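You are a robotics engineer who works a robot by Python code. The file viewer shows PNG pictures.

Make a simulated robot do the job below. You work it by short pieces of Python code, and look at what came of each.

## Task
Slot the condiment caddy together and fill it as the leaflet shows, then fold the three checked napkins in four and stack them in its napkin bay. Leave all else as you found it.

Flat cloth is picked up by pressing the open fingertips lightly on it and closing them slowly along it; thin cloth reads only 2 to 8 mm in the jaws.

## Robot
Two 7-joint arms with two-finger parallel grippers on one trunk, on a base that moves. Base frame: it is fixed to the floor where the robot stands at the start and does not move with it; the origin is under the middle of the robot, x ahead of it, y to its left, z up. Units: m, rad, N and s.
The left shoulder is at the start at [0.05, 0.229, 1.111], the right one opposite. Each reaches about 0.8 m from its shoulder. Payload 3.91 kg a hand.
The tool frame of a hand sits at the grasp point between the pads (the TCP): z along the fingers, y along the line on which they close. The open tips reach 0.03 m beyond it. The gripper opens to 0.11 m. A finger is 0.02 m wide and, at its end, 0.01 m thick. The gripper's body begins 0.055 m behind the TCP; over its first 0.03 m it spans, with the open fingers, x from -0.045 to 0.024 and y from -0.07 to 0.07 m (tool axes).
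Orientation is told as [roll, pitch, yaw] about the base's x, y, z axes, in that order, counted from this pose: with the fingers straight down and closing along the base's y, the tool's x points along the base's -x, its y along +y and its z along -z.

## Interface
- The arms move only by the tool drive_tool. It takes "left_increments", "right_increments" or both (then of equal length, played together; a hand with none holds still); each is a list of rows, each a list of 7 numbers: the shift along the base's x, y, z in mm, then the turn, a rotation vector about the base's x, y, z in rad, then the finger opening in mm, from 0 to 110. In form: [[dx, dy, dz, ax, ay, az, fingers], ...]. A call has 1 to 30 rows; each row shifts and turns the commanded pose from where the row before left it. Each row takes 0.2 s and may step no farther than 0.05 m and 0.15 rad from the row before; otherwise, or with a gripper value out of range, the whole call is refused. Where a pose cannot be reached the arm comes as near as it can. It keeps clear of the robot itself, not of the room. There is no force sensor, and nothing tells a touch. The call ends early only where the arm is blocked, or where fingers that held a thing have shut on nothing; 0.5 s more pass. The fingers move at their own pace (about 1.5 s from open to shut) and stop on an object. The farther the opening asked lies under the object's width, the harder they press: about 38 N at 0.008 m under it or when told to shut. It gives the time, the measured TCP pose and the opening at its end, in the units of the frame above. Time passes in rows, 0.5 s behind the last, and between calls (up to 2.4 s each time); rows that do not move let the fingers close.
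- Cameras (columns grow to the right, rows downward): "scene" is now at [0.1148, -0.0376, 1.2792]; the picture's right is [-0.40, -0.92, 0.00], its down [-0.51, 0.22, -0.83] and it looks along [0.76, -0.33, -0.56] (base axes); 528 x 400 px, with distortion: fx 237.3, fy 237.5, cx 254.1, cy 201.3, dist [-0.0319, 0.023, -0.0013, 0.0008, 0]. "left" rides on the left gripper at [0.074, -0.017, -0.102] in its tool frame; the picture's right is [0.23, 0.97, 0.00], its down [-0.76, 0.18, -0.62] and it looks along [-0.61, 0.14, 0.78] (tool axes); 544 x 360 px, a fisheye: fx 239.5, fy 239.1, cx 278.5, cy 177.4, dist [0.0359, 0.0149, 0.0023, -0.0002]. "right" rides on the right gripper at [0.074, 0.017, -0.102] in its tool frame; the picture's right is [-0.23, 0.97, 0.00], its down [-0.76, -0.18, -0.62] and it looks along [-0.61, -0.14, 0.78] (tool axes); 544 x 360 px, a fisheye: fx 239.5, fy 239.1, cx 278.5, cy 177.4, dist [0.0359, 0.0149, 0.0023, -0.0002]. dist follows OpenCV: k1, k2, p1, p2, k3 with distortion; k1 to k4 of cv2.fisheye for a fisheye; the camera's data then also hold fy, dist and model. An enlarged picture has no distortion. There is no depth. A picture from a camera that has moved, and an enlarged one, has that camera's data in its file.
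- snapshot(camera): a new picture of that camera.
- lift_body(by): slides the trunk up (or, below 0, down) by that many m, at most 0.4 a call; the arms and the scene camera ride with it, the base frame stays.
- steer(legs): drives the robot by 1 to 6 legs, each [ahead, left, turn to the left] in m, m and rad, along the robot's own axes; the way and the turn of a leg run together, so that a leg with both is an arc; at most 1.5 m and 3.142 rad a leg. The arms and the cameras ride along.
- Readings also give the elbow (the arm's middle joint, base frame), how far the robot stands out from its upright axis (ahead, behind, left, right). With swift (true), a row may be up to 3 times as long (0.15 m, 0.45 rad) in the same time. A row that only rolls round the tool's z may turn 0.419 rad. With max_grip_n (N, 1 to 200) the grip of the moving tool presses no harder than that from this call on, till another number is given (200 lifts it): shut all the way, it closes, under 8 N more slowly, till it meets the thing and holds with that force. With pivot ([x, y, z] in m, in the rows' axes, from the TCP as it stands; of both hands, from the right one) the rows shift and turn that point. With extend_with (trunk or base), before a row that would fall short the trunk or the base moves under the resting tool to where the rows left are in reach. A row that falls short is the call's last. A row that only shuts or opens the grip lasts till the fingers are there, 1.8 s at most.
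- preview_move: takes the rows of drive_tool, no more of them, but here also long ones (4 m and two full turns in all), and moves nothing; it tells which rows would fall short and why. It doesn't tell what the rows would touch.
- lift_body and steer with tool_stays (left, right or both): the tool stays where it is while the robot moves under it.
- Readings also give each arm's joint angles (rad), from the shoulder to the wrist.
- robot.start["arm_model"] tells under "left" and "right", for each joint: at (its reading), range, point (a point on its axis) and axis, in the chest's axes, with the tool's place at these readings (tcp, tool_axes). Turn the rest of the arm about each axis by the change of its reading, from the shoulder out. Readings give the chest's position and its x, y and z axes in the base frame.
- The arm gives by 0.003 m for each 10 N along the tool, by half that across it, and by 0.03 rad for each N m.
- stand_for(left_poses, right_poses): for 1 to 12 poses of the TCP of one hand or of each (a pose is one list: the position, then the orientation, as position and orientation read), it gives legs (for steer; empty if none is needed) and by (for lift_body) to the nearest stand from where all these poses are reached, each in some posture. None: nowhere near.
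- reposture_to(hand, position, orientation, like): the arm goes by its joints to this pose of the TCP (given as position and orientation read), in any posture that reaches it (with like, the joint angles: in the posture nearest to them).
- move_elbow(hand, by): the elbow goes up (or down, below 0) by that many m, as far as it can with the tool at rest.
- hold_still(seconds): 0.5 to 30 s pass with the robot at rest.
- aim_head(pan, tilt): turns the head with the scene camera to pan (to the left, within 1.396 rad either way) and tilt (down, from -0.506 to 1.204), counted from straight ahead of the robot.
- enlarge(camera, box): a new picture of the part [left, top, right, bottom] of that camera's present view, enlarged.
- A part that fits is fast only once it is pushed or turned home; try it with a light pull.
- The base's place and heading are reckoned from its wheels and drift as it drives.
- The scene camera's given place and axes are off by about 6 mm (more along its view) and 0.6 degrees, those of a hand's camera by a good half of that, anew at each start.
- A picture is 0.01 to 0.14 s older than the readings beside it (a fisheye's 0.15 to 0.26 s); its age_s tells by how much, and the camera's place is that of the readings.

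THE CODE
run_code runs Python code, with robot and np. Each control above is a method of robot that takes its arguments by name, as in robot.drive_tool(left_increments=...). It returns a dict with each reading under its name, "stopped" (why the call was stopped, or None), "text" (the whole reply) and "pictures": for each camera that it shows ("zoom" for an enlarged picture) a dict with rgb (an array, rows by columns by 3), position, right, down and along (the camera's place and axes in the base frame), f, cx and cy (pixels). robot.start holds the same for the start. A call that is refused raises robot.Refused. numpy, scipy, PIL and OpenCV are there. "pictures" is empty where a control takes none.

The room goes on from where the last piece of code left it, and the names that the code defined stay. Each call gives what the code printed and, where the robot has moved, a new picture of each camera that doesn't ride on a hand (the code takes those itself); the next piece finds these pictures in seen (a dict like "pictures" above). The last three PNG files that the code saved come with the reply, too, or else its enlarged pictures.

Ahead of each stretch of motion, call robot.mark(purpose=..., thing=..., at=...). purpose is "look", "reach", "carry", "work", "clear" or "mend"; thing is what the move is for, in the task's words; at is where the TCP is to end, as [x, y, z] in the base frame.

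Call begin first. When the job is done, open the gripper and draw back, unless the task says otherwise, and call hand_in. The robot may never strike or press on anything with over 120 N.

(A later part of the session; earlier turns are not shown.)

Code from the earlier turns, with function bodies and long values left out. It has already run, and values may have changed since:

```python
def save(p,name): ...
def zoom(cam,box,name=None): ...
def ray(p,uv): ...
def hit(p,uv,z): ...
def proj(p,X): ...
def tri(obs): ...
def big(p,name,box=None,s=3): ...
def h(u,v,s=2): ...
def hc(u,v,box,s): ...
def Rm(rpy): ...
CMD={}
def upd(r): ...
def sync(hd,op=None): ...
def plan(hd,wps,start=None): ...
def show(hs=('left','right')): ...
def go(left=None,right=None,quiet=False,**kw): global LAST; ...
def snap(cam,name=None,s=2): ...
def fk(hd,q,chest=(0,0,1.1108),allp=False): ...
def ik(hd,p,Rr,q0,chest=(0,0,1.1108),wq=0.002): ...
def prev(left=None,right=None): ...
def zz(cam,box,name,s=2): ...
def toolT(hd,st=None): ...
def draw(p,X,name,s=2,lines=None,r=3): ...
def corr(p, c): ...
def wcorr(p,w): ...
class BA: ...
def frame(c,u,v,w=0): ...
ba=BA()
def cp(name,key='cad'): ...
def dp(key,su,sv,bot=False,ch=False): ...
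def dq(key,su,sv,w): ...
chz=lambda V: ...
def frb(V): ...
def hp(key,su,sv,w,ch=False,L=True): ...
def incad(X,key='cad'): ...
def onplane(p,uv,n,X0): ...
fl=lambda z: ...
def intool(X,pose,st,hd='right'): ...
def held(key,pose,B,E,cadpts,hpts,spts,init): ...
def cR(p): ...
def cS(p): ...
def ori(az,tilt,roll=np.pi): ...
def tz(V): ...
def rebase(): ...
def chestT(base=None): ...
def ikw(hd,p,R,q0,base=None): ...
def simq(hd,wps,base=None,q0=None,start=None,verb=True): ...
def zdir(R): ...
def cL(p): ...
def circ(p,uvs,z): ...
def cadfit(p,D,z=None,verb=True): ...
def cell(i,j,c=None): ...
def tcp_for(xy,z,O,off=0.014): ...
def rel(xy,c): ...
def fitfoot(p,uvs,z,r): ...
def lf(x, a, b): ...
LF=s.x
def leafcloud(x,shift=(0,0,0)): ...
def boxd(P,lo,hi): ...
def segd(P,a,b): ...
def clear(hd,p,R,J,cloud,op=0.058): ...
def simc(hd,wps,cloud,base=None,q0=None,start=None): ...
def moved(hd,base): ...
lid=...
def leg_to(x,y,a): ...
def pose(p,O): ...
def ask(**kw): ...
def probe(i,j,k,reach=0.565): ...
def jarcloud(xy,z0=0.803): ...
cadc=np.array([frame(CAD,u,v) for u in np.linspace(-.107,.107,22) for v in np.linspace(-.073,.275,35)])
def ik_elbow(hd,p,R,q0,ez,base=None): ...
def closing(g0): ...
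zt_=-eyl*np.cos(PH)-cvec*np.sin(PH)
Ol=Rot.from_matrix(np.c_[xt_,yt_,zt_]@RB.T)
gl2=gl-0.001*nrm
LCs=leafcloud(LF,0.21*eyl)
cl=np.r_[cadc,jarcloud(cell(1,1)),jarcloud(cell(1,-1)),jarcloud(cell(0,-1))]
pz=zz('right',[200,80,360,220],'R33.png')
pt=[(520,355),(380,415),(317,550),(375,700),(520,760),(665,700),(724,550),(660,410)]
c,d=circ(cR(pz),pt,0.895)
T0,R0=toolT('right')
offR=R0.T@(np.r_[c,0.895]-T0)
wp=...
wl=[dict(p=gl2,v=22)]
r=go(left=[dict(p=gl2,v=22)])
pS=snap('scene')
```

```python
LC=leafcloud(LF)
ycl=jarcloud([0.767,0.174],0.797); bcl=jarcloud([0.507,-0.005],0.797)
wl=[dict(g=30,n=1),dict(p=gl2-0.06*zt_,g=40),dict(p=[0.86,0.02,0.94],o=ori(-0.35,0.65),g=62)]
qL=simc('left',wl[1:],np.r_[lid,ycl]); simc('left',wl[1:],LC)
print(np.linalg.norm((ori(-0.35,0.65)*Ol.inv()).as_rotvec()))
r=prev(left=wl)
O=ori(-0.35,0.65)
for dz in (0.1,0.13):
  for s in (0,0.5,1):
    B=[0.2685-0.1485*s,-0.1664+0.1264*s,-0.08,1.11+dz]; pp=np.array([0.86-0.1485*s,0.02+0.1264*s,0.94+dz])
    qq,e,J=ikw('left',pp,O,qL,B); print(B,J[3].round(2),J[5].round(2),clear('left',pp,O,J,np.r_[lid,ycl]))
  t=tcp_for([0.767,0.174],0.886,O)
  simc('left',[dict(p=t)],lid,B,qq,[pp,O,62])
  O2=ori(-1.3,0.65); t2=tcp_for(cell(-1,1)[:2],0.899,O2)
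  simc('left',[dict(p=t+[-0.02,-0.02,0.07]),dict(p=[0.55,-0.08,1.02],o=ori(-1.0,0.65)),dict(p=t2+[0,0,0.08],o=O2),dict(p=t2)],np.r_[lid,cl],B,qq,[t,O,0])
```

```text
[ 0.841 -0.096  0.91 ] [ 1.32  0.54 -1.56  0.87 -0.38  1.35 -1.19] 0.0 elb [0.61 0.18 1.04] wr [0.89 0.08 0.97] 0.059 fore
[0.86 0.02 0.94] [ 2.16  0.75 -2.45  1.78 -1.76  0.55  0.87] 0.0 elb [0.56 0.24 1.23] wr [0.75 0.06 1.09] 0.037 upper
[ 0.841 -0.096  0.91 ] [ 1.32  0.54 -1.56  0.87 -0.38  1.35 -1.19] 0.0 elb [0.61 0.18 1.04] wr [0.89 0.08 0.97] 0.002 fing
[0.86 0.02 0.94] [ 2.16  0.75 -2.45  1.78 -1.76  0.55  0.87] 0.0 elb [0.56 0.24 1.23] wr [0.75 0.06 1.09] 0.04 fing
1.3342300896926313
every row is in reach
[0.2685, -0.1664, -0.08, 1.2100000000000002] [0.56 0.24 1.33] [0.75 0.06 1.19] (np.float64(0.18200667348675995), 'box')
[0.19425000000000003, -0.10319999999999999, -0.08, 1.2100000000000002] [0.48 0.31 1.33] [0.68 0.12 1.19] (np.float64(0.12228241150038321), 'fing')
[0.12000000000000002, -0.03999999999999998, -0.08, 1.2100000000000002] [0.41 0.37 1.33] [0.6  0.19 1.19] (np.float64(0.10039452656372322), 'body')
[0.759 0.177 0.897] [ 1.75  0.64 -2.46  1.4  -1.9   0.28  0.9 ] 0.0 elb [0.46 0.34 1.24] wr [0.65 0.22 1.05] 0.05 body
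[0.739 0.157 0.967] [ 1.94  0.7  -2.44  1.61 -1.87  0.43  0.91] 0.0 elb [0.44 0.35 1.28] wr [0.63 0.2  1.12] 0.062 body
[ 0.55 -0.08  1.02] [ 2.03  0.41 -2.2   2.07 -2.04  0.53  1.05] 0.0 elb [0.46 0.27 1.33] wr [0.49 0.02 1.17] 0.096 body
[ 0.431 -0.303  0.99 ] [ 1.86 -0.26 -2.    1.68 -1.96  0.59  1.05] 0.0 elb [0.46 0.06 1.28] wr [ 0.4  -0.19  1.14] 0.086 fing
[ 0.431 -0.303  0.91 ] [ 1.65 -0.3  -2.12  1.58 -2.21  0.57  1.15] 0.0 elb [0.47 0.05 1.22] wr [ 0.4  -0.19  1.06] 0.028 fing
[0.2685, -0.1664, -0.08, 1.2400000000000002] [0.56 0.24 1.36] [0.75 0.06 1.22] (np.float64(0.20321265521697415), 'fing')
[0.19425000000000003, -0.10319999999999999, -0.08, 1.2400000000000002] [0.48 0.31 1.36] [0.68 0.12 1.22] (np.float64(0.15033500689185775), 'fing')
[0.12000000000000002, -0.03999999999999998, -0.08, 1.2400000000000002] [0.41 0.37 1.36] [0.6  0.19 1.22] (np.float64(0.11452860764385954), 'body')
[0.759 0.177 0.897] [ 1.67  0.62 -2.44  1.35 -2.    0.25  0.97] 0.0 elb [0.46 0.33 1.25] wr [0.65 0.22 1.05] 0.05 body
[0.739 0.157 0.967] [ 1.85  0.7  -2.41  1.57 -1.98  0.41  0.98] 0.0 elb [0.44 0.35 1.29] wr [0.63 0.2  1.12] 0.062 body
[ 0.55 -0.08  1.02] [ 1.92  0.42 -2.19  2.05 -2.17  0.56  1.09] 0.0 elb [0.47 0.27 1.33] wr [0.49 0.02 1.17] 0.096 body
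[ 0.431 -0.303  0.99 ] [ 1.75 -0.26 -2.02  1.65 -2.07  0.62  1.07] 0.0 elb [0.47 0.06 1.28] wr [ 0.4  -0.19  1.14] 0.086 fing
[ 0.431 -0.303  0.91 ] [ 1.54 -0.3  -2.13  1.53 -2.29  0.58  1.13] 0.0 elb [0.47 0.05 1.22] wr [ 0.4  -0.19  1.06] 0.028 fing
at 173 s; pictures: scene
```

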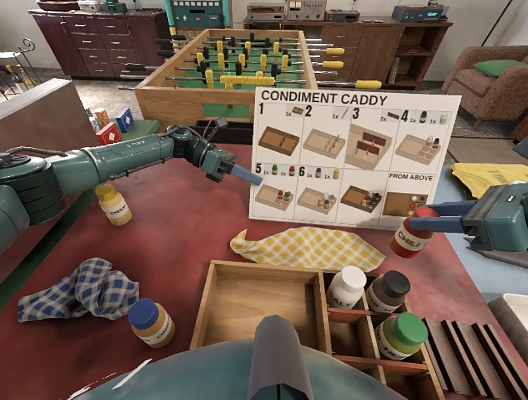

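```python
e=gl2-0.065*zt_
robot.mark(purpose='clear',thing='leaflet',at=[float(x) for x in e])
r=go(left=[dict(g=28,n=1),dict(p=e,g=36,v=25)])
assert not r['stopped']
robot.mark(purpose='carry',thing='red-capped chili jar',at=[0.506,-0.344,1.08])
r=robot.lift_body(by=0.12); upd(r); rebase(); show()
print(leg_to(0.12,-0.04,-0.079))
```

```text
left [ 0.8438 -0.0904  0.9114] [0.996 0.937 2.396] open 0.0359 q [1.333, 0.536, -1.585, 0.85, -0.358, 1.37, -1.203] elb [0.615, 0.1778, 1.044]
t 174.7 base [0.2685, -0.1664, -0.079] chest [0.2684, -0.1661, 1.1096]
left [ 0.8434 -0.0917  1.0311] [0.996 0.937 2.396] open 0.0359 q [1.342, 0.538, -1.604, 0.855, -0.342, 1.363, -1.206] elb [0.615, 0.1791, 1.165]
right [ 0.6543 -0.4704  1.0785] [ 0.     0.818 -2.438] open 0.0382 q [0.3, 1.644, -0.412, 2.26, -1.447, 0.628, -0.194] elb [0.2899, -0.708, 1.248]
t 176.9 base [0.2685, -0.1664, -0.079] chest [0.2684, -0.1659, 1.2288]
[-0.15801206325591283, 0.11428647280238115, 0.0]
at 177 s; pictures: scene
```

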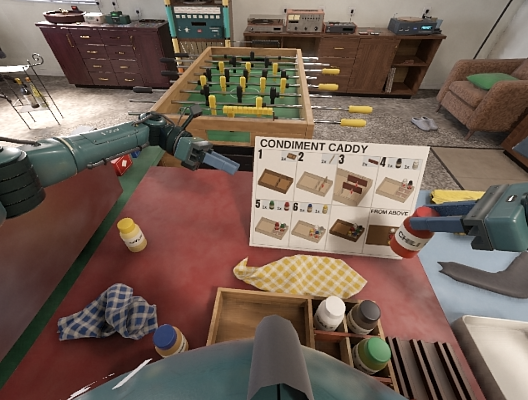

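```python
r=robot.steer(legs=[leg_to(0.12,-0.04,-0.079)]); upd(r); rebase(); print(r['stopped']); show()
pS=snap('scene','S34.png'); pR=snap('right','R34.png')
```

```text
None
left [0.6955 0.0325 1.0315] [0.996 0.939 2.395] open 0.0359 q [1.342, 0.538, -1.602, 0.853, -0.342, 1.367, -1.208] elb [0.468, 0.302, 1.165]
right [ 0.5061 -0.3466  1.0794] [ 0.001  0.818 -2.44 ] open 0.0382 q [0.3, 1.644, -0.412, 2.26, -1.445, 0.63, -0.194] elb [0.141, -0.5839, 1.2479]
t 178.8 base [0.1211, -0.0447, -0.081] chest [0.1201, -0.0415, 1.2285]
at 179 s; pictures: scene, S34.png, R34.png
```

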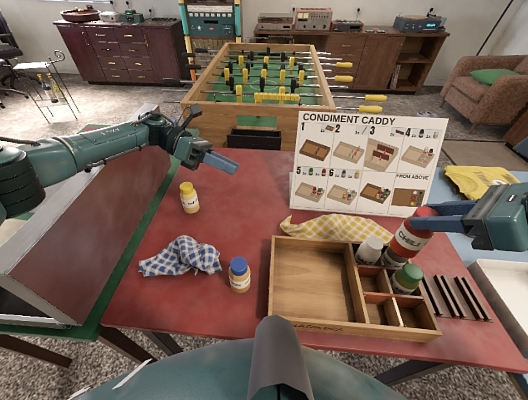

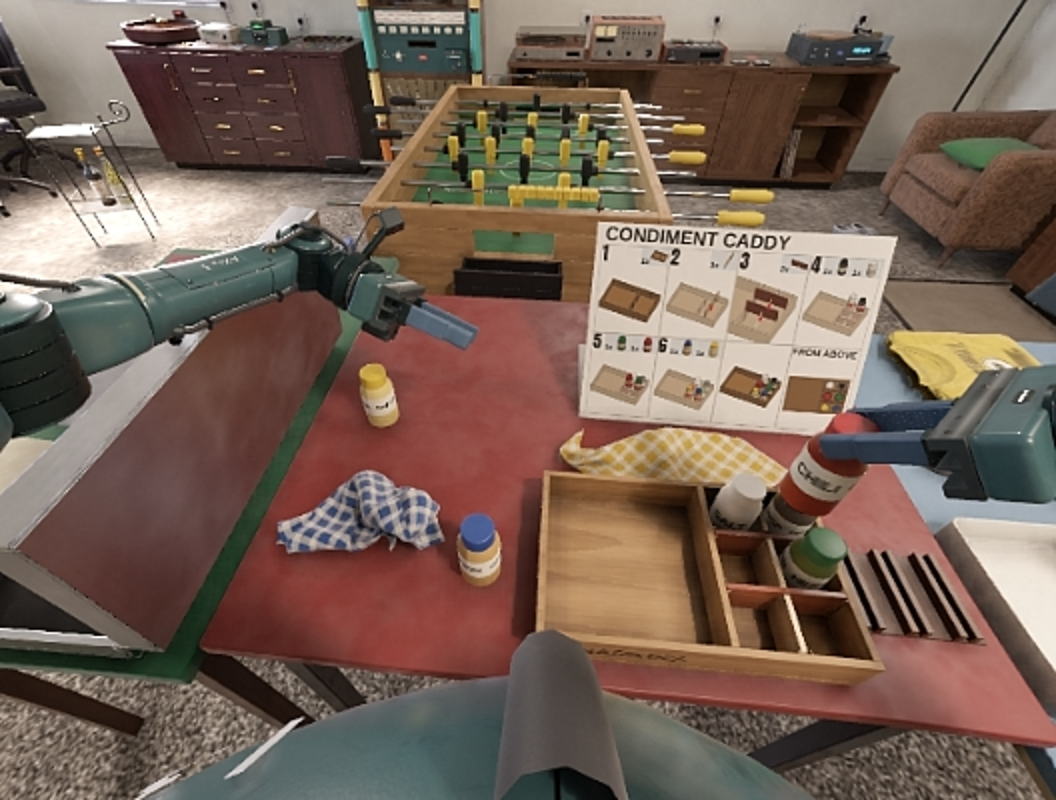

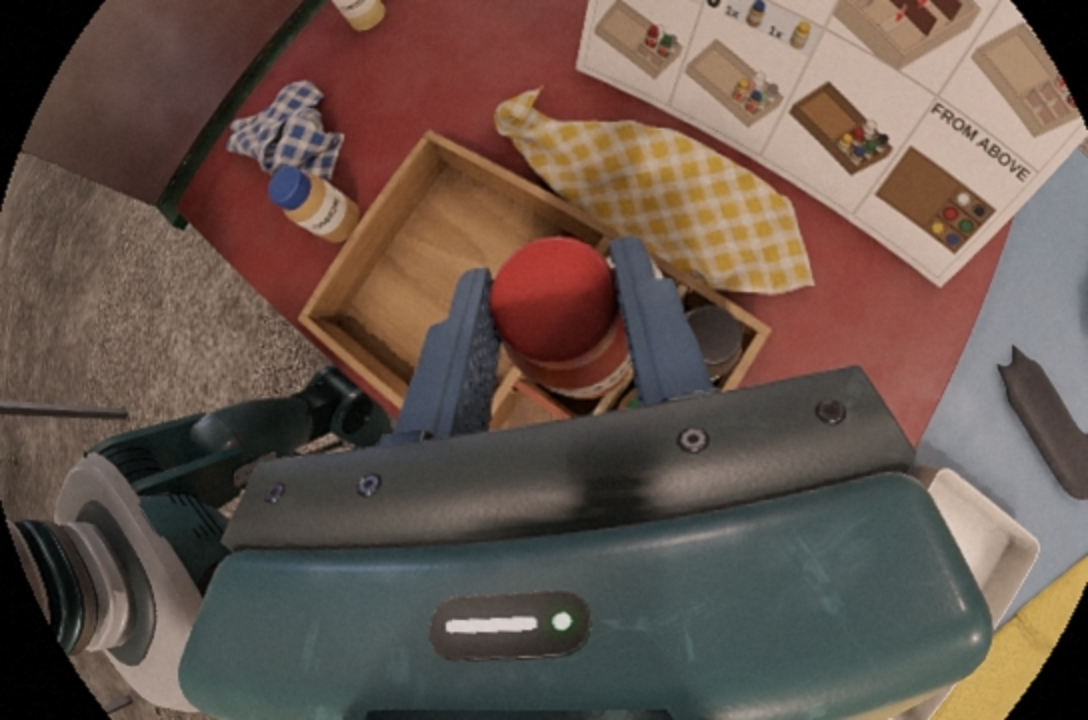

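```python
p1=zz('scene',[0,170,110,280],'Z1.png')
p2=zz('scene',[255,215,455,355],'Z2.png')
p3=zz('right',[130,50,400,230],'Z3.png')
```

```text
at 179 s; pictures: Z1.png, Z2.png, Z3.png
```

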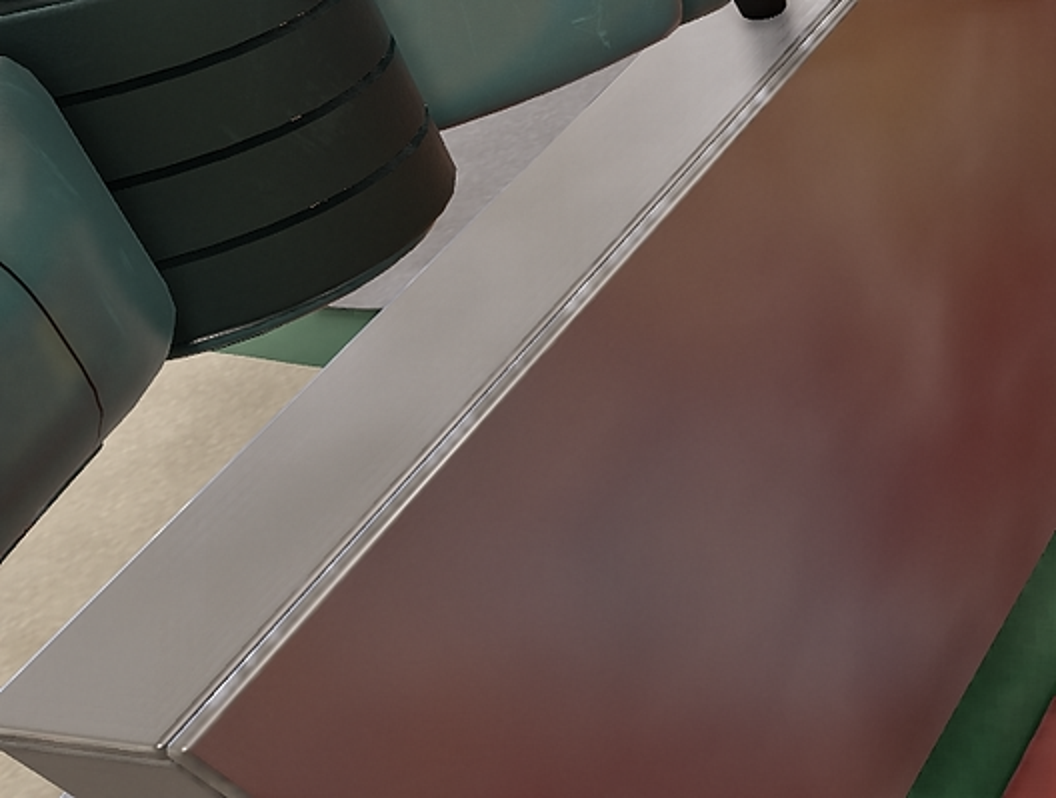

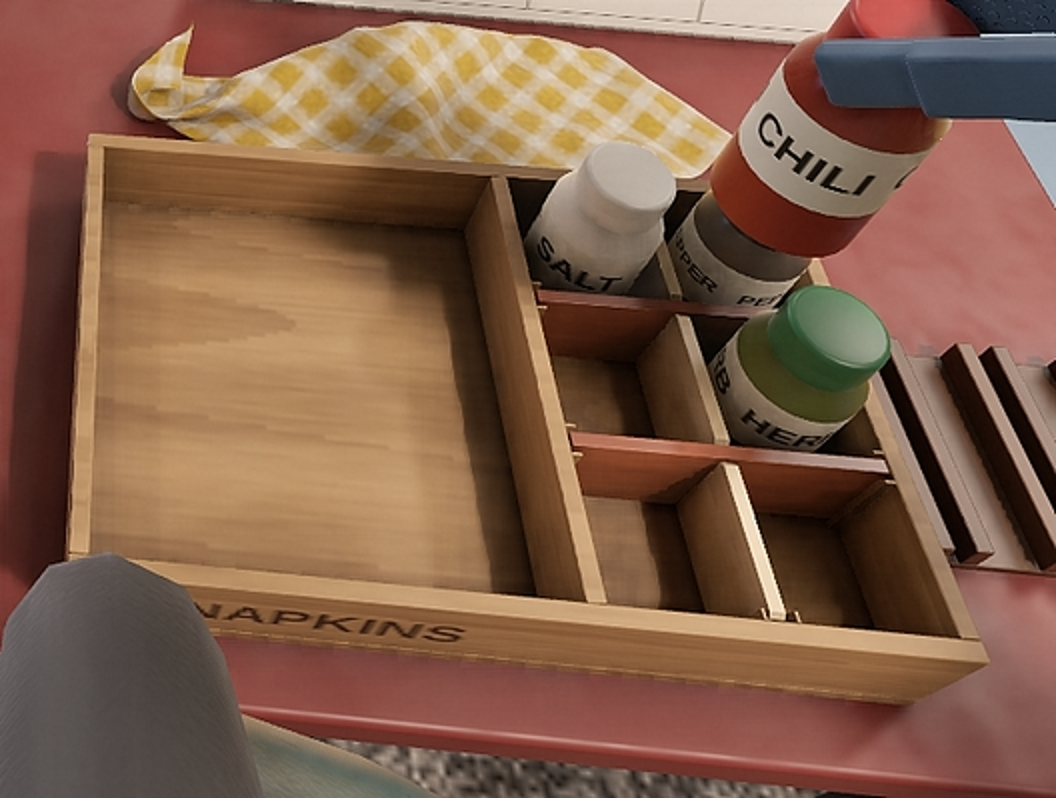

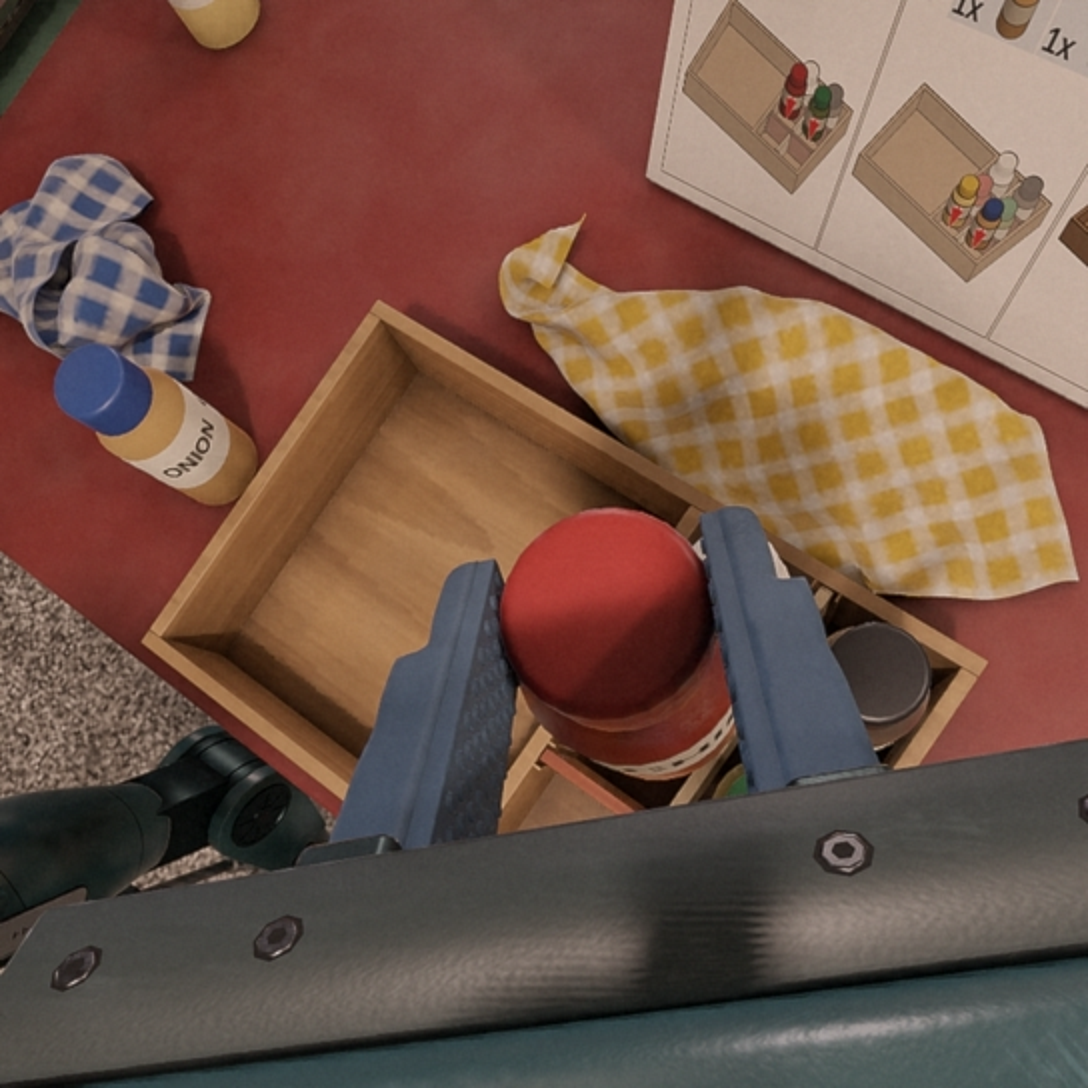

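```python
cs=cadfit(cS(p2),{'FLo':(89,135),'FLi':(104,148),'NRo':(989,661),'NRi':(962,638),'NMr':(606,603),'NMl':(587,602),'FMr':(508,179),'FMl':(492,178),'NLi':(88,553)})
cs2=cadfit(cS(p2),{'FLo':(89,135),'FLi':(104,148),'NRo':(989,661),'NRi':(962,638),'NMr':(606,603),'NMl':(587,602),'FMr':(508,179),'FMl':(492,178),'NLi':(88,553)},0.8518)
cr=cadfit(cR(p3),{'FLo':(379,300),'FLi':(380,320),'NLo':(142,641),'NLi':(162,637),'FRo':(988,663),'FRi':(961,667)})
cr2=cadfit(cR(p3),{'FLo':(379,300),'FLi':(380,320),'NLo':(142,641),'NLi':(162,637),'FRo':(988,663),'FRi':(961,667)},0.8518)
T0,R0=toolT('right'); top=T0+R0@offR; print('top',top,'bottom z',top[2]-0.098)
print(fitfoot(cS(p2),[(712,190),(725,218),(760,243),(805,256),(840,250)],top[2]-0.098+0.001,0.0245))
print(circ(cR(p3),[(610,508),(530,545),(502,615),(535,690),(610,717),(685,683),(712,610),(685,540)],top[2]))
print(ba.V()['dim'])
```

```text
cad [ 0.4998 -0.3537 -0.0712  0.8519] rms 0.6151762207456442
cad [ 0.4998 -0.3537 -0.0712  0.8518] rms 0.6159758637837932
cad [ 0.5027 -0.3525 -0.0625  0.851 ] rms 0.3738836515322488
cad [ 0.5026 -0.3526 -0.0625  0.8516] rms 0.4450488986818422
top [ 0.5159 -0.3382  1.0722] bottom z 0.9741960557003778
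(array([ 0.509 , -0.3366]), np.float64(0.0007331838631140543))
(array([ 0.516 , -0.3382]), np.float64(0.03720483910694376))
[0.1989 0.1304 0.0077 0.0076 0.1931 0.0063 0.0342 0.0572]
at 179 s; pictures: none, as the robot has not moved
```

```python
CAD=np.array([0.501,-0.353,-0.068,0.8518])
p0=CMD['right'][0].copy(); hv=p0+[-0.009,0.018,0]; hv[2]=0.972
w=[dict(p=[hv[0],hv[1],1.025]),dict(p=hv,v=28)]
r=prev(right=w)
robot.mark(purpose='carry',thing='red-capped chili jar',at=[float(hv[0]),float(hv[1]),0.913])
r=go(right=w)
p2=zz('scene',[330,240,430,330],'Z2.png'); p3=zz('right',[170,60,390,230],'Z3.png')
```

```text
every row is in reach
right [ 0.4976 -0.3292  0.9725] [ 0.004  0.817 -2.436] open 0.0382 q [0.145, 1.445, -0.56, 2.22, -1.868, 0.51, -0.084] elb [0.152, -0.581, 1.182]
t 180.7 base [0.1207, -0.0444, -0.081] chest [0.1201, -0.0416, 1.2285]
at 181 s; pictures: scene, Z2.png, Z3.png
```

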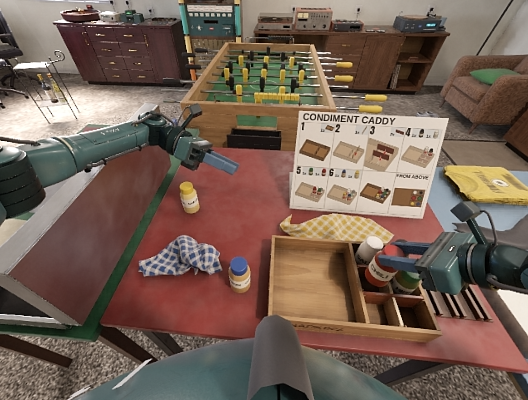

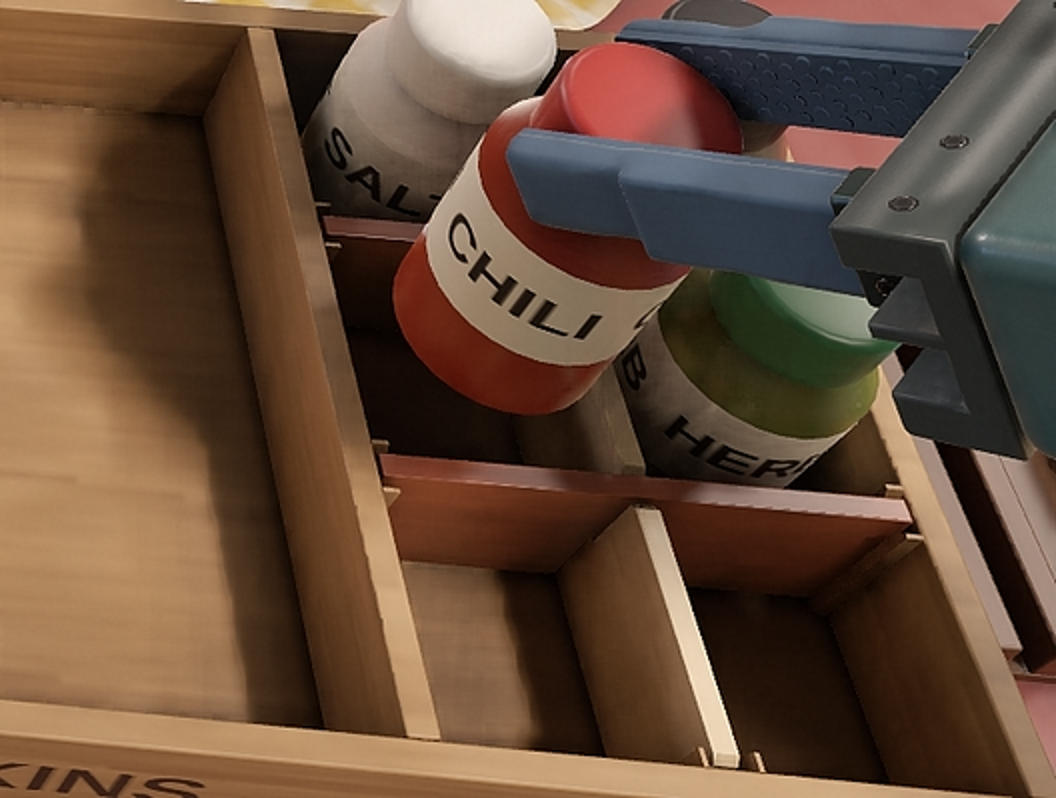

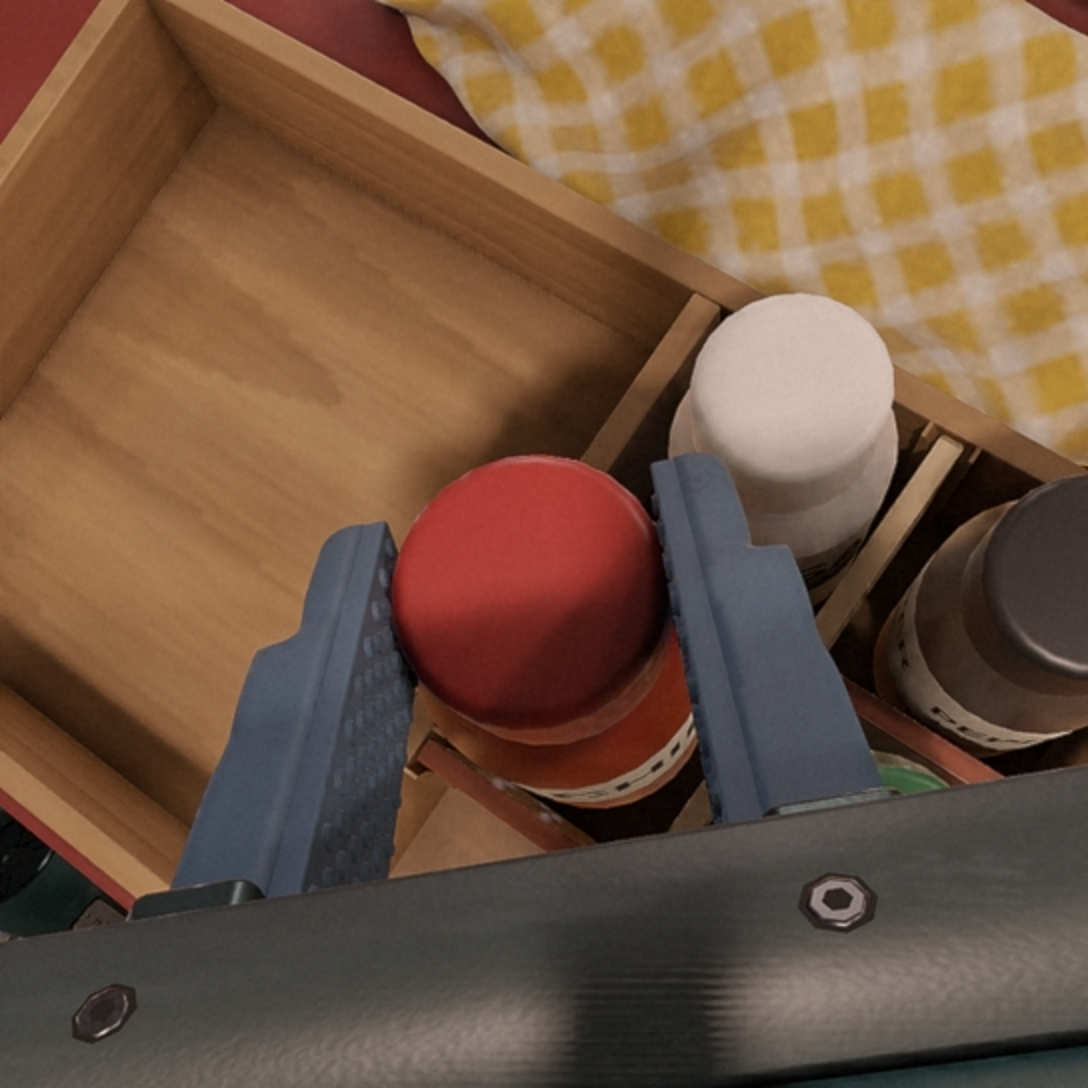

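```python
cs=cadfit(cS(p2),{'FMr':(274,29),'FMl':(247,28),'NMr':(441,740),'NMl':(406,737),'m1':(331,203),'m2':(341,244),'m3':(388,440),'m4':(401,489)},0.8518)
cr=cadfit(cR(p3),{'FMr':(720,306),'FMl':(695,293),'m4':(409,766),'fl':(927,421),'fr':(981,449)},0.8518)
T0,R0=toolT('right'); top=T0+R0@offR; print('top',top)
for dz in (0,0.004):
  f=fitfoot(cS(p2),[(393,295),(403,335),(440,378),(490,407),(535,414),(570,405)],top[2]-0.098+dz,0.0245); print(dz,f,rel(f[0],cs))
  f=fitfoot(cR(p3),[(560,803),(595,808),(630,803),(665,786),(690,760)],top[2]-0.098+dz,0.0245); print(dz,f,rel(f[0],cr))
print(rel(top[:2],cr))
```

```text
cad [ 0.4995 -0.3561 -0.0781  0.8518] rms 3.056048304541593
cad [ 0.5044 -0.3533 -0.0562  0.8513] rms 1.0171488663569688
top [ 0.5074 -0.3208  0.9653]
0 (array([ 0.5019, -0.321 ]), np.float64(0.00032666682967802743)) [-0.3051 35.2302]
0 (array([ 0.5054, -0.3211]), np.float64(0.00027226591247949197)) [-0.7835 32.2497]
0.004 (array([ 0.5   , -0.3189]), np.float64(0.00024159861333366076)) [-2.3606 37.0984]
0.004 (array([ 0.5055, -0.3214]), np.float64(0.0002129497942924101)) [-0.7075 31.9674]
[ 1.1668 32.6808]
at 181 s; pictures: none, as the robot has not moved
```

```python
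p0=CMD['right'][0].copy()
r=go(right=[dict(p=[p0[0],p0[1],0.925],v=18),dict(p=[p0[0],p0[1],0.9115],v=8)])
p2=zz('scene',[330,240,430,330],'Z2.png'); p3=zz('right',[170,60,390,230],'Z3.png')
```

```text
right [ 0.4974 -0.3286  0.9115] [ 0.002  0.817 -2.436] open 0.0382 q [0.089, 1.312, -0.63, 2.107, -1.972, 0.457, -0.154] elb [0.1532, -0.572, 1.1401]
t 182.1 base [0.1207, -0.0444, -0.081] chest [0.1201, -0.0416, 1.2285]
at 182 s; pictures: scene, Z2.png, Z3.png
```

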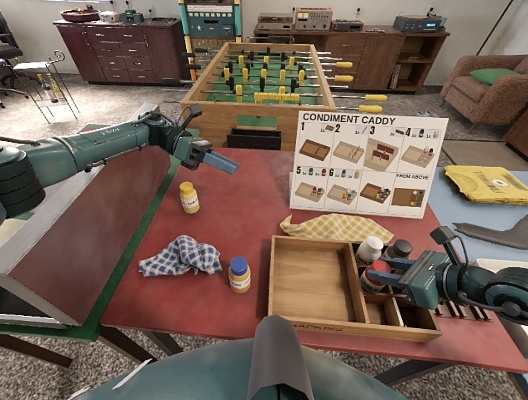

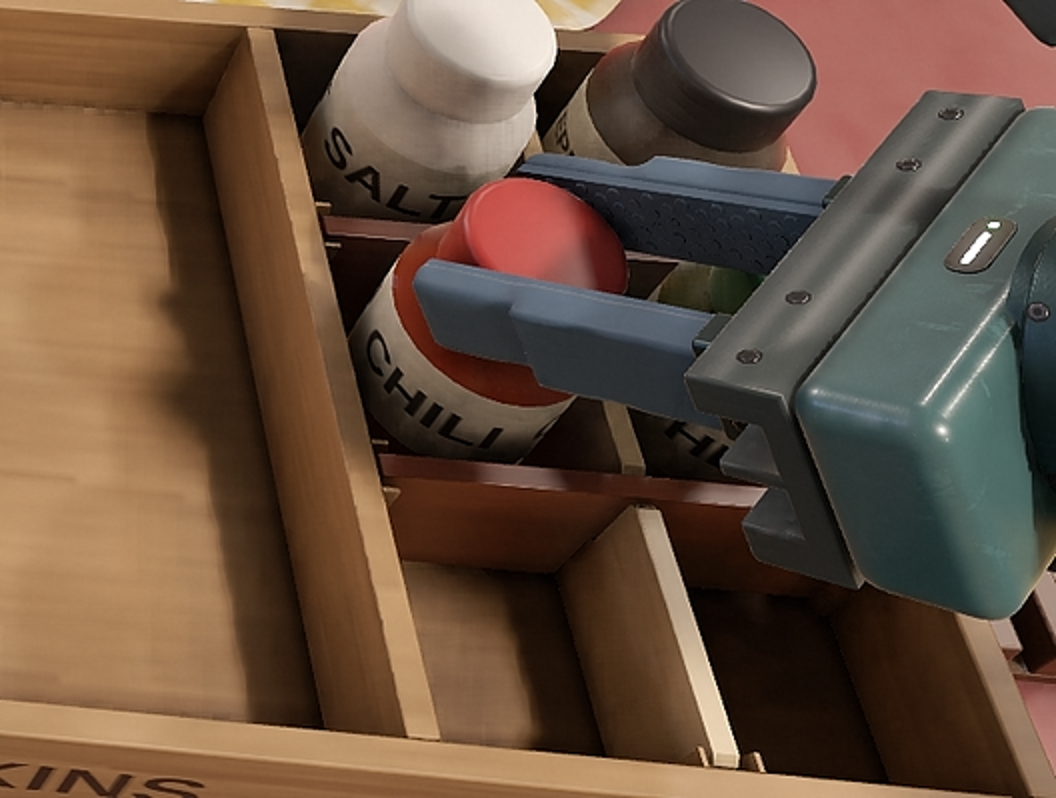

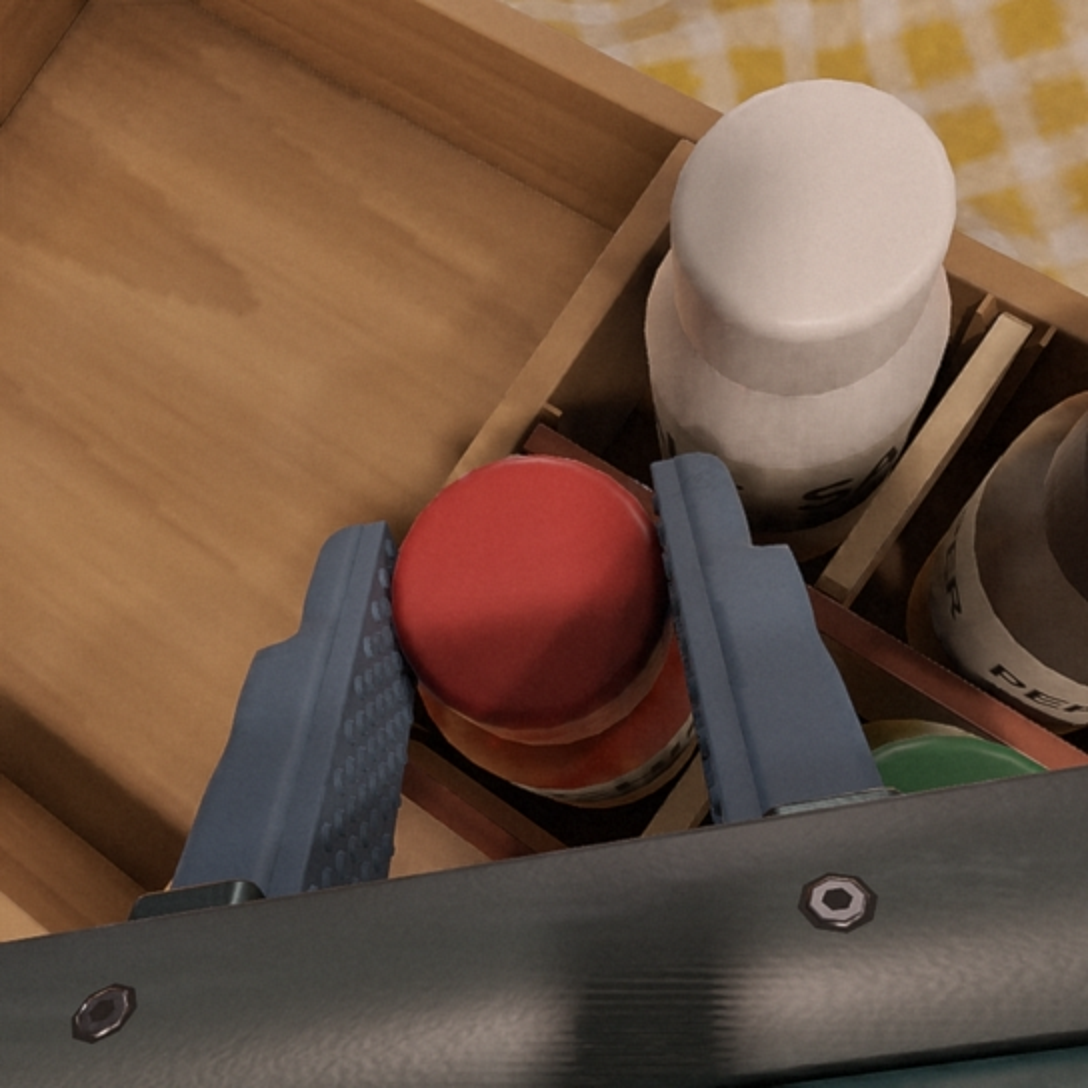

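```python
wp_=[(835,79),(730,108),(672,210),(705,300),(810,341),(915,300),(956,200),(925,120)]
for z in (0.90,0.903,0.906): print(z,circ(cR(p3),wp_,z))
T0,R0=toolT('right'); top=T0+R0@offR; print('top',top)
print(circ(cR(p3),[(535,455),(435,497),(393,595),(435,690),(530,728),(625,690),(666,590),(628,495)],top[2]))
p4=zz('scene',[130,170,280,300],'Z4.png')
```

```text
0.9 (array([ 0.5731, -0.3257]), np.float64(0.03857005494421725))
0.903 (array([ 0.5713, -0.3264]), np.float64(0.03772396611529253))
0.906 (array([ 0.5695, -0.3271]), np.float64(0.03687787728637976))
top [ 0.5072 -0.3202  0.9043]
(array([ 0.5072, -0.3203]), np.float64(0.03724773816268814))
at 182 s; pictures: Z4.png
```

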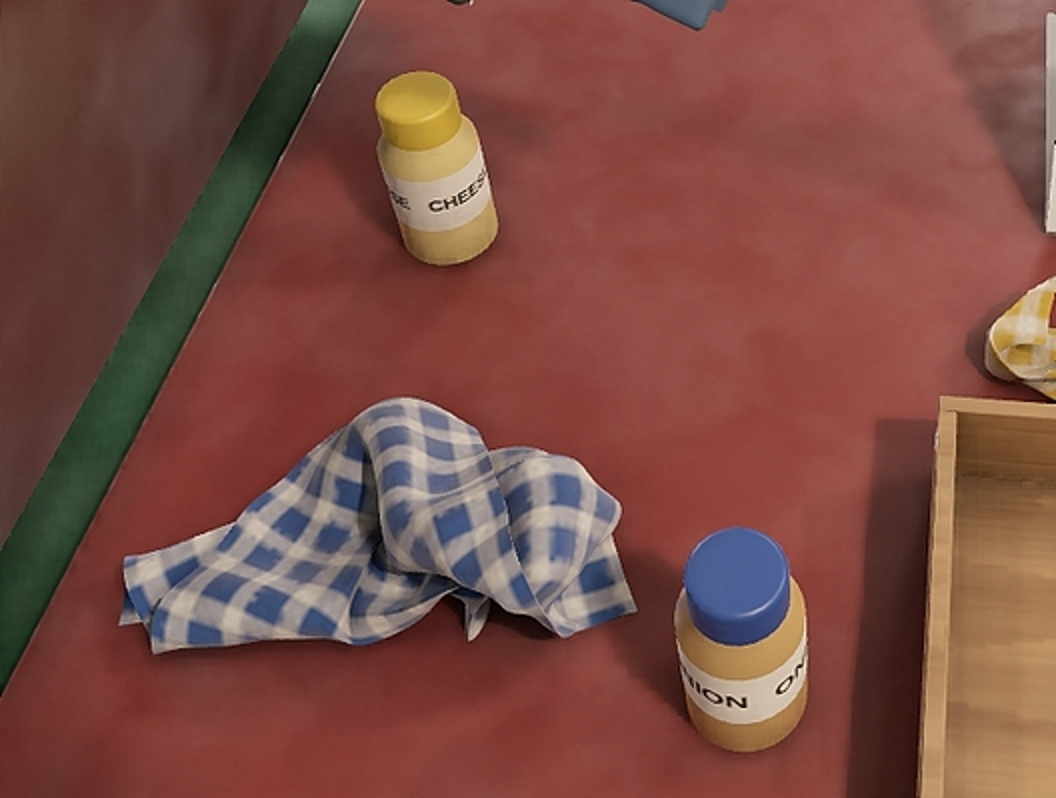

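```python
P=cS(p4)
print(circ(P,[(737,527),(700,543),(685,578),(700,608),(737,619),(775,605),(790,572),(773,540)],0.895), fitfoot(P,[(692,725),(710,745),(745,753),(780,743),(800,722)],0.798,0.0245))
print(circ(P,[(420,71),(388,81),(376,100),(388,117),(415,121),(445,113),(457,94),(446,76)],0.895), fitfoot(P,[(405,247),(420,261),(445,266),(475,258),(495,238)],0.798,0.0245))
jb=np.array([0.508,-0.006]); jy=np.array([0.768,0.172])
cl=np.r_[cadc+[0.003,-0.003,0],jarcloud(cell(1,1)),jarcloud(cell(1,-1)),jarcloud(cell(0,-1)),jarcloud(cell(0,1))]
for az,ti,az2 in ((0.7,0.55,0.9),(0.9,0.6,1.2),(0.9,0.6,1.45)):
    print(az,ti,az2)
    Ob=ori(az,ti); tb=tcp_for(jb,0.887,Ob); O2=ori(az2,ti); t2=tcp_for(cell(-1,-1)[:2],0.896,O2)
    w=[dict(d=[0,0,0.05]),dict(p=tb-0.05*zdir(Ob)+[0,0,0.02],o=Ob),dict(p=tb),dict(p=tb+[-0.005,-0.02,0.08]),dict(p=t2+[0,0.03,0.08],o=O2),dict(p=t2+[0,0,0.07]),dict(p=t2)]
    simc('right',w,cl)
```

```text
(array([ 0.5123, -0.0077]), np.float64(0.03809628619570528)) (array([ 0.5111, -0.0071]), np.float64(0.0006210666697140585))
(array([0.7727, 0.1687]), np.float64(0.03907737650820293)) (array([0.7707, 0.1694]), np.float64(0.0005909191349360784))
0.7 0.55 0.9
[ 0.497 -0.329  0.962] [ 0.13  1.42 -0.57  2.2  -1.9   0.5  -0.09] 0.0 elb [ 0.15 -0.58  1.17] wr [ 0.39 -0.42  1.09] 0.005 fing
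[ 0.482 -0.028  0.962] [ 0.6   0.24 -1.07  2.13 -2.69  1.64  0.53] 0.0 elb [ 0.33 -0.35  0.98] wr [ 0.41 -0.09  1.12] 0.03 fing
[ 0.502 -0.011  0.899] [ 0.55  0.23 -1.13  1.94 -2.77  1.44  0.48] 0.0 elb [ 0.32 -0.34  0.97] wr [ 0.43 -0.07  1.06] 0.041 fing
[ 0.497 -0.031  0.979] [ 0.65  0.23 -1.03  2.11 -2.64  1.67  0.51] 0.0 elb [ 0.34 -0.34  0.99] wr [ 0.42 -0.09  1.14] 0.053 fing
[ 0.427 -0.358  0.988] [ 0.21  1.75 -0.62  2.32 -1.49  0.63 -0.43] 0.0 elb [ 0.13 -0.58  1.28] wr [ 0.37 -0.44  1.15] 0.052 fing
[ 0.427 -0.388  0.978] [ 0.24  1.8  -0.72  2.25 -1.33  0.58 -0.64] 0.0 elb [ 0.13 -0.58  1.29] wr [ 0.37 -0.47  1.14] 0.049 fing
[ 0.427 -0.388  0.908] [ 0.15  1.62 -0.78  2.14 -1.55  0.53 -0.6 ] 0.0 elb [ 0.14 -0.58  1.23] wr [ 0.37 -0.47  1.07] 0.006 fing
0.9 0.6 1.2
[ 0.497 -0.329  0.962] [ 0.13  1.42 -0.57  2.2  -1.9   0.5  -0.09] 0.0 elb [ 0.15 -0.58  1.17] wr [ 0.39 -0.42  1.09] 0.005 fing
[ 0.486 -0.034  0.96 ] [ 0.62  0.34 -1.04  2.14 -2.55  1.48  0.33] 0.0 elb [ 0.32 -0.37  0.99] wr [ 0.42 -0.12  1.12] 0.03 fing
[ 0.503 -0.012  0.899] [ 0.56  0.29 -1.11  1.94 -2.64  1.31  0.27] 0.0 elb [ 0.31 -0.36  0.98] wr [ 0.44 -0.1   1.06] 0.047 fing
[ 0.498 -0.032  0.979] [ 0.67  0.31 -1.02  2.11 -2.5   1.52  0.32] 0.0 elb [ 0.34 -0.37  1.  ] wr [ 0.43 -0.12  1.14] 0.058 fing
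[ 0.428 -0.36   0.988] [ 0.26  1.67 -0.63  2.2  -1.2   0.8  -0.96] 0.0 elb [ 0.14 -0.58  1.25] wr [ 0.39 -0.46  1.14] 0.052 fing
[ 0.428 -0.39   0.978] [ 0.26  1.71 -0.69  2.11 -1.08  0.78 -1.14] 0.0 elb [ 0.13 -0.58  1.26] wr [ 0.39 -0.49  1.13] 0.044 fing
[ 0.428 -0.39   0.908] [ 0.19  1.55 -0.76  2.01 -1.23  0.72 -1.16] 0.0 elb [ 0.14 -0.58  1.21] wr [ 0.39 -0.49  1.06] 0.001 fing
0.9 0.6 1.45
[ 0.497 -0.329  0.962] [ 0.13  1.42 -0.57  2.2  -1.9   0.5  -0.09] 0.0 elb [ 0.15 -0.58  1.17] wr [ 0.39 -0.42  1.09] 0.005 fing
[ 0.486 -0.034  0.96 ] [ 0.62  0.34 -1.04  2.14 -2.55  1.48  0.33] 0.0 elb [ 0.32 -0.37  0.99] wr [ 0.42 -0.12  1.12] 0.03 fing
[ 0.503 -0.012  0.899] [ 0.56  0.29 -1.11  1.94 -2.64  1.31  0.27] 0.0 elb [ 0.31 -0.36  0.98] wr [ 0.44 -0.1   1.06] 0.047 fing
[ 0.498 -0.032  0.979] [ 0.67  0.31 -1.02  2.11 -2.5   1.52  0.32] 0.0 elb [ 0.34 -0.37  1.  ] wr [ 0.43 -0.12  1.14] 0.058 fing
[ 0.43  -0.36   0.988] [ 0.23  1.53 -0.5   2.1  -1.18  1.07 -1.17] 0.0 elb [ 0.15 -0.58  1.21] wr [ 0.42 -0.47  1.14] 0.053 fing
[ 0.43  -0.39   0.978] [ 0.2   1.58 -0.53  2.02 -1.1   1.05 -1.32] 0.0 elb [ 0.14 -0.58  1.23] wr [ 0.42 -0.5   1.13] 0.044 fing
[ 0.43  -0.39   0.908] [ 0.15  1.43 -0.6   1.92 -1.24  1.   -1.37] 0.0 elb [ 0.15 -0.58  1.18] wr [ 0.42 -0.5   1.06] 0.002 fing
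at 182 s; pictures: none, as the robot has not moved
```

```python
jb=np.array([0.513,-0.007]); jy=np.array([0.768,0.167])
Ob=ori(0.7,0.55); tb=tcp_for(jb,0.887,Ob); Oy=ori(-0.35,0.65); ty=tcp_for(jy,0.887,Oy)
robot.mark(purpose='clear',thing='red-capped chili jar',at=[0.49,-0.335,0.96])
r=go(right=[dict(g=47,n=1),dict(d=[-0.005,-0.004,0.048],v=25)],quiet=True)
assert not r['stopped']
wr=[dict(p=tb-0.055*zdir(Ob)+[0,0,0.005],o=Ob,g=62)]
wl=[dict(p=ty-0.075*zdir(Oy)+[0,0,0.02],o=Oy,g=62)]
r=prev(left=wl,right=wr)
robot.mark(purpose='reach',thing='blue-capped onion jar and yellow-capped cheese jar',at=[float(x) for x in tb])
r=go(left=wl,right=wr)
pl=zz('left',[190,40,370,220],'Z2.png'); pr=zz('right',[190,40,370,220],'Z3.png')
```

```text
every row is in reach
left [0.7177 0.1853 0.9774] [0.005 0.648 2.796] open 0.0619 q [1.986, 0.784, -2.515, 1.686, -1.95, 0.387, 0.942] elb [0.4189, 0.3762, 1.3049]
right [ 0.4859 -0.0309  0.9498] [-0.003  0.553 -2.447] open 0.0622 q [0.559, 0.248, -1.044, 2.115, -2.719, 1.611, 0.487] elb [0.3169, -0.3462, 0.9749]
t 186.8 base [0.1207, -0.0444, -0.081] chest [0.12, -0.0416, 1.2281]
at 187 s; pictures: scene, Z2.png, Z3.png
```

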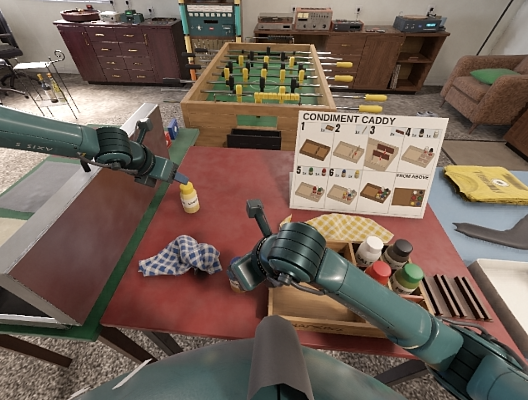

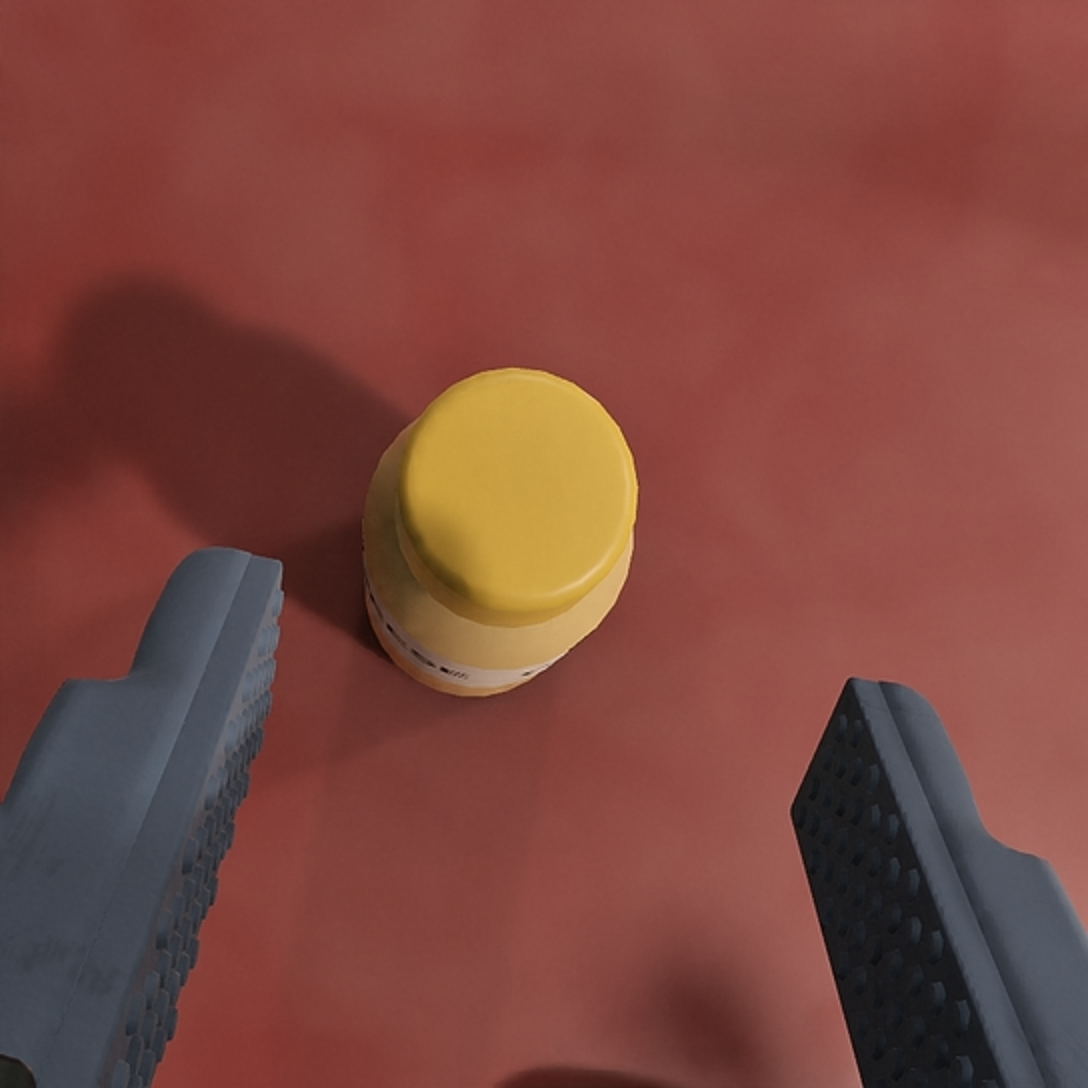

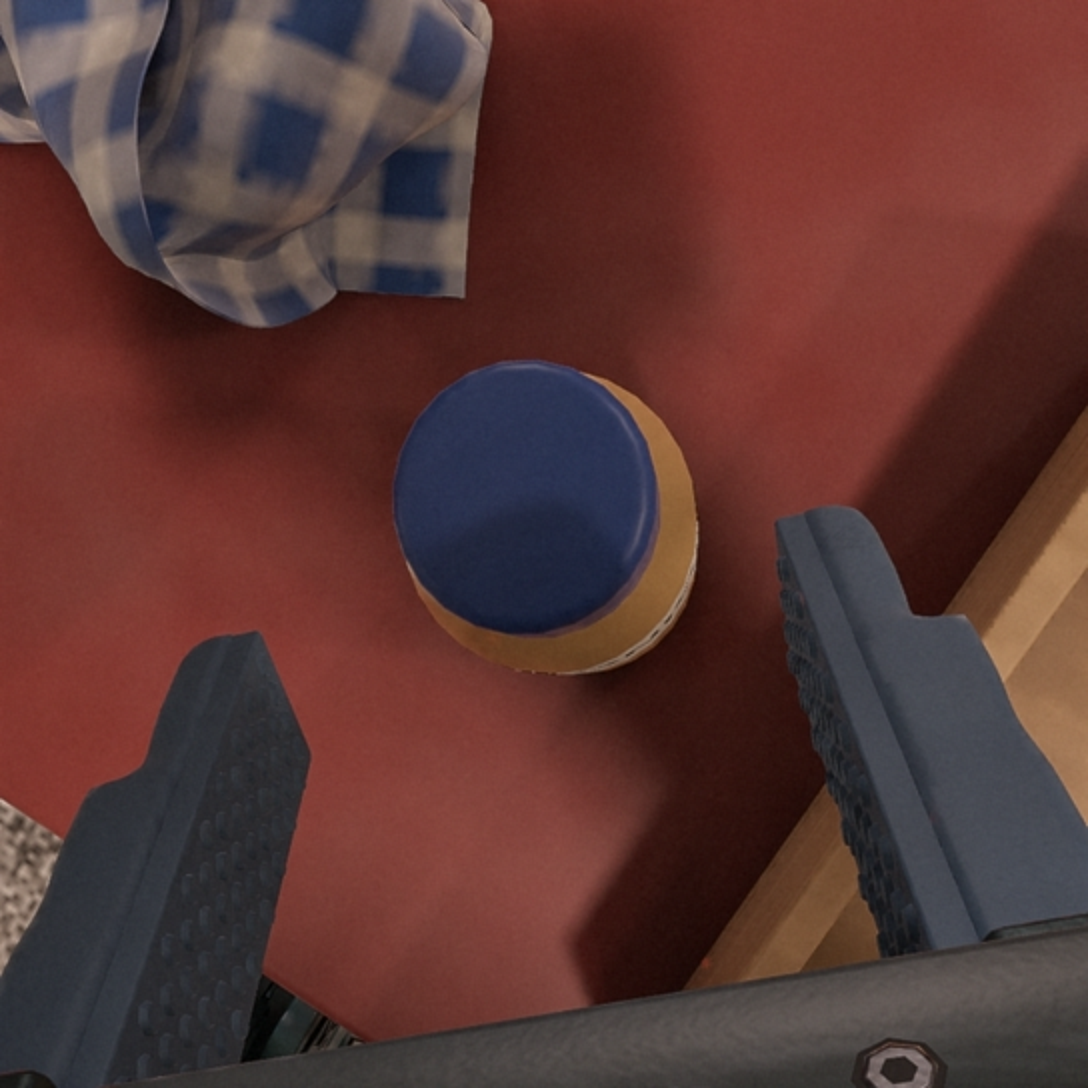

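```python
py=[(515,367),(435,402),(402,480),(435,565),(525,602),(605,568),(638,490),(605,407)]
pb=[(520,360),(430,403),(393,497),(430,592),(525,635),(618,595),(658,500),(618,400)]
for z in (0.892,0.895,0.898): print(z,circ(cL(pl),py,z),circ(cR(pr),pb,z))
```

```text
0.892 (array([0.7727, 0.1687]), np.float64(0.037880009159844207)) (array([ 0.5149, -0.0053]), np.float64(0.038838564966827846))
0.895 (array([0.772 , 0.1692]), np.float64(0.0373148350767435)) (array([ 0.5147, -0.0058]), np.float64(0.0382088190730786))
0.898 (array([0.7713, 0.1697]), np.float64(0.03674966099361444)) (array([ 0.5146, -0.0064]), np.float64(0.03757907317935593))
at 187 s; pictures: none, as the robot has not moved
```

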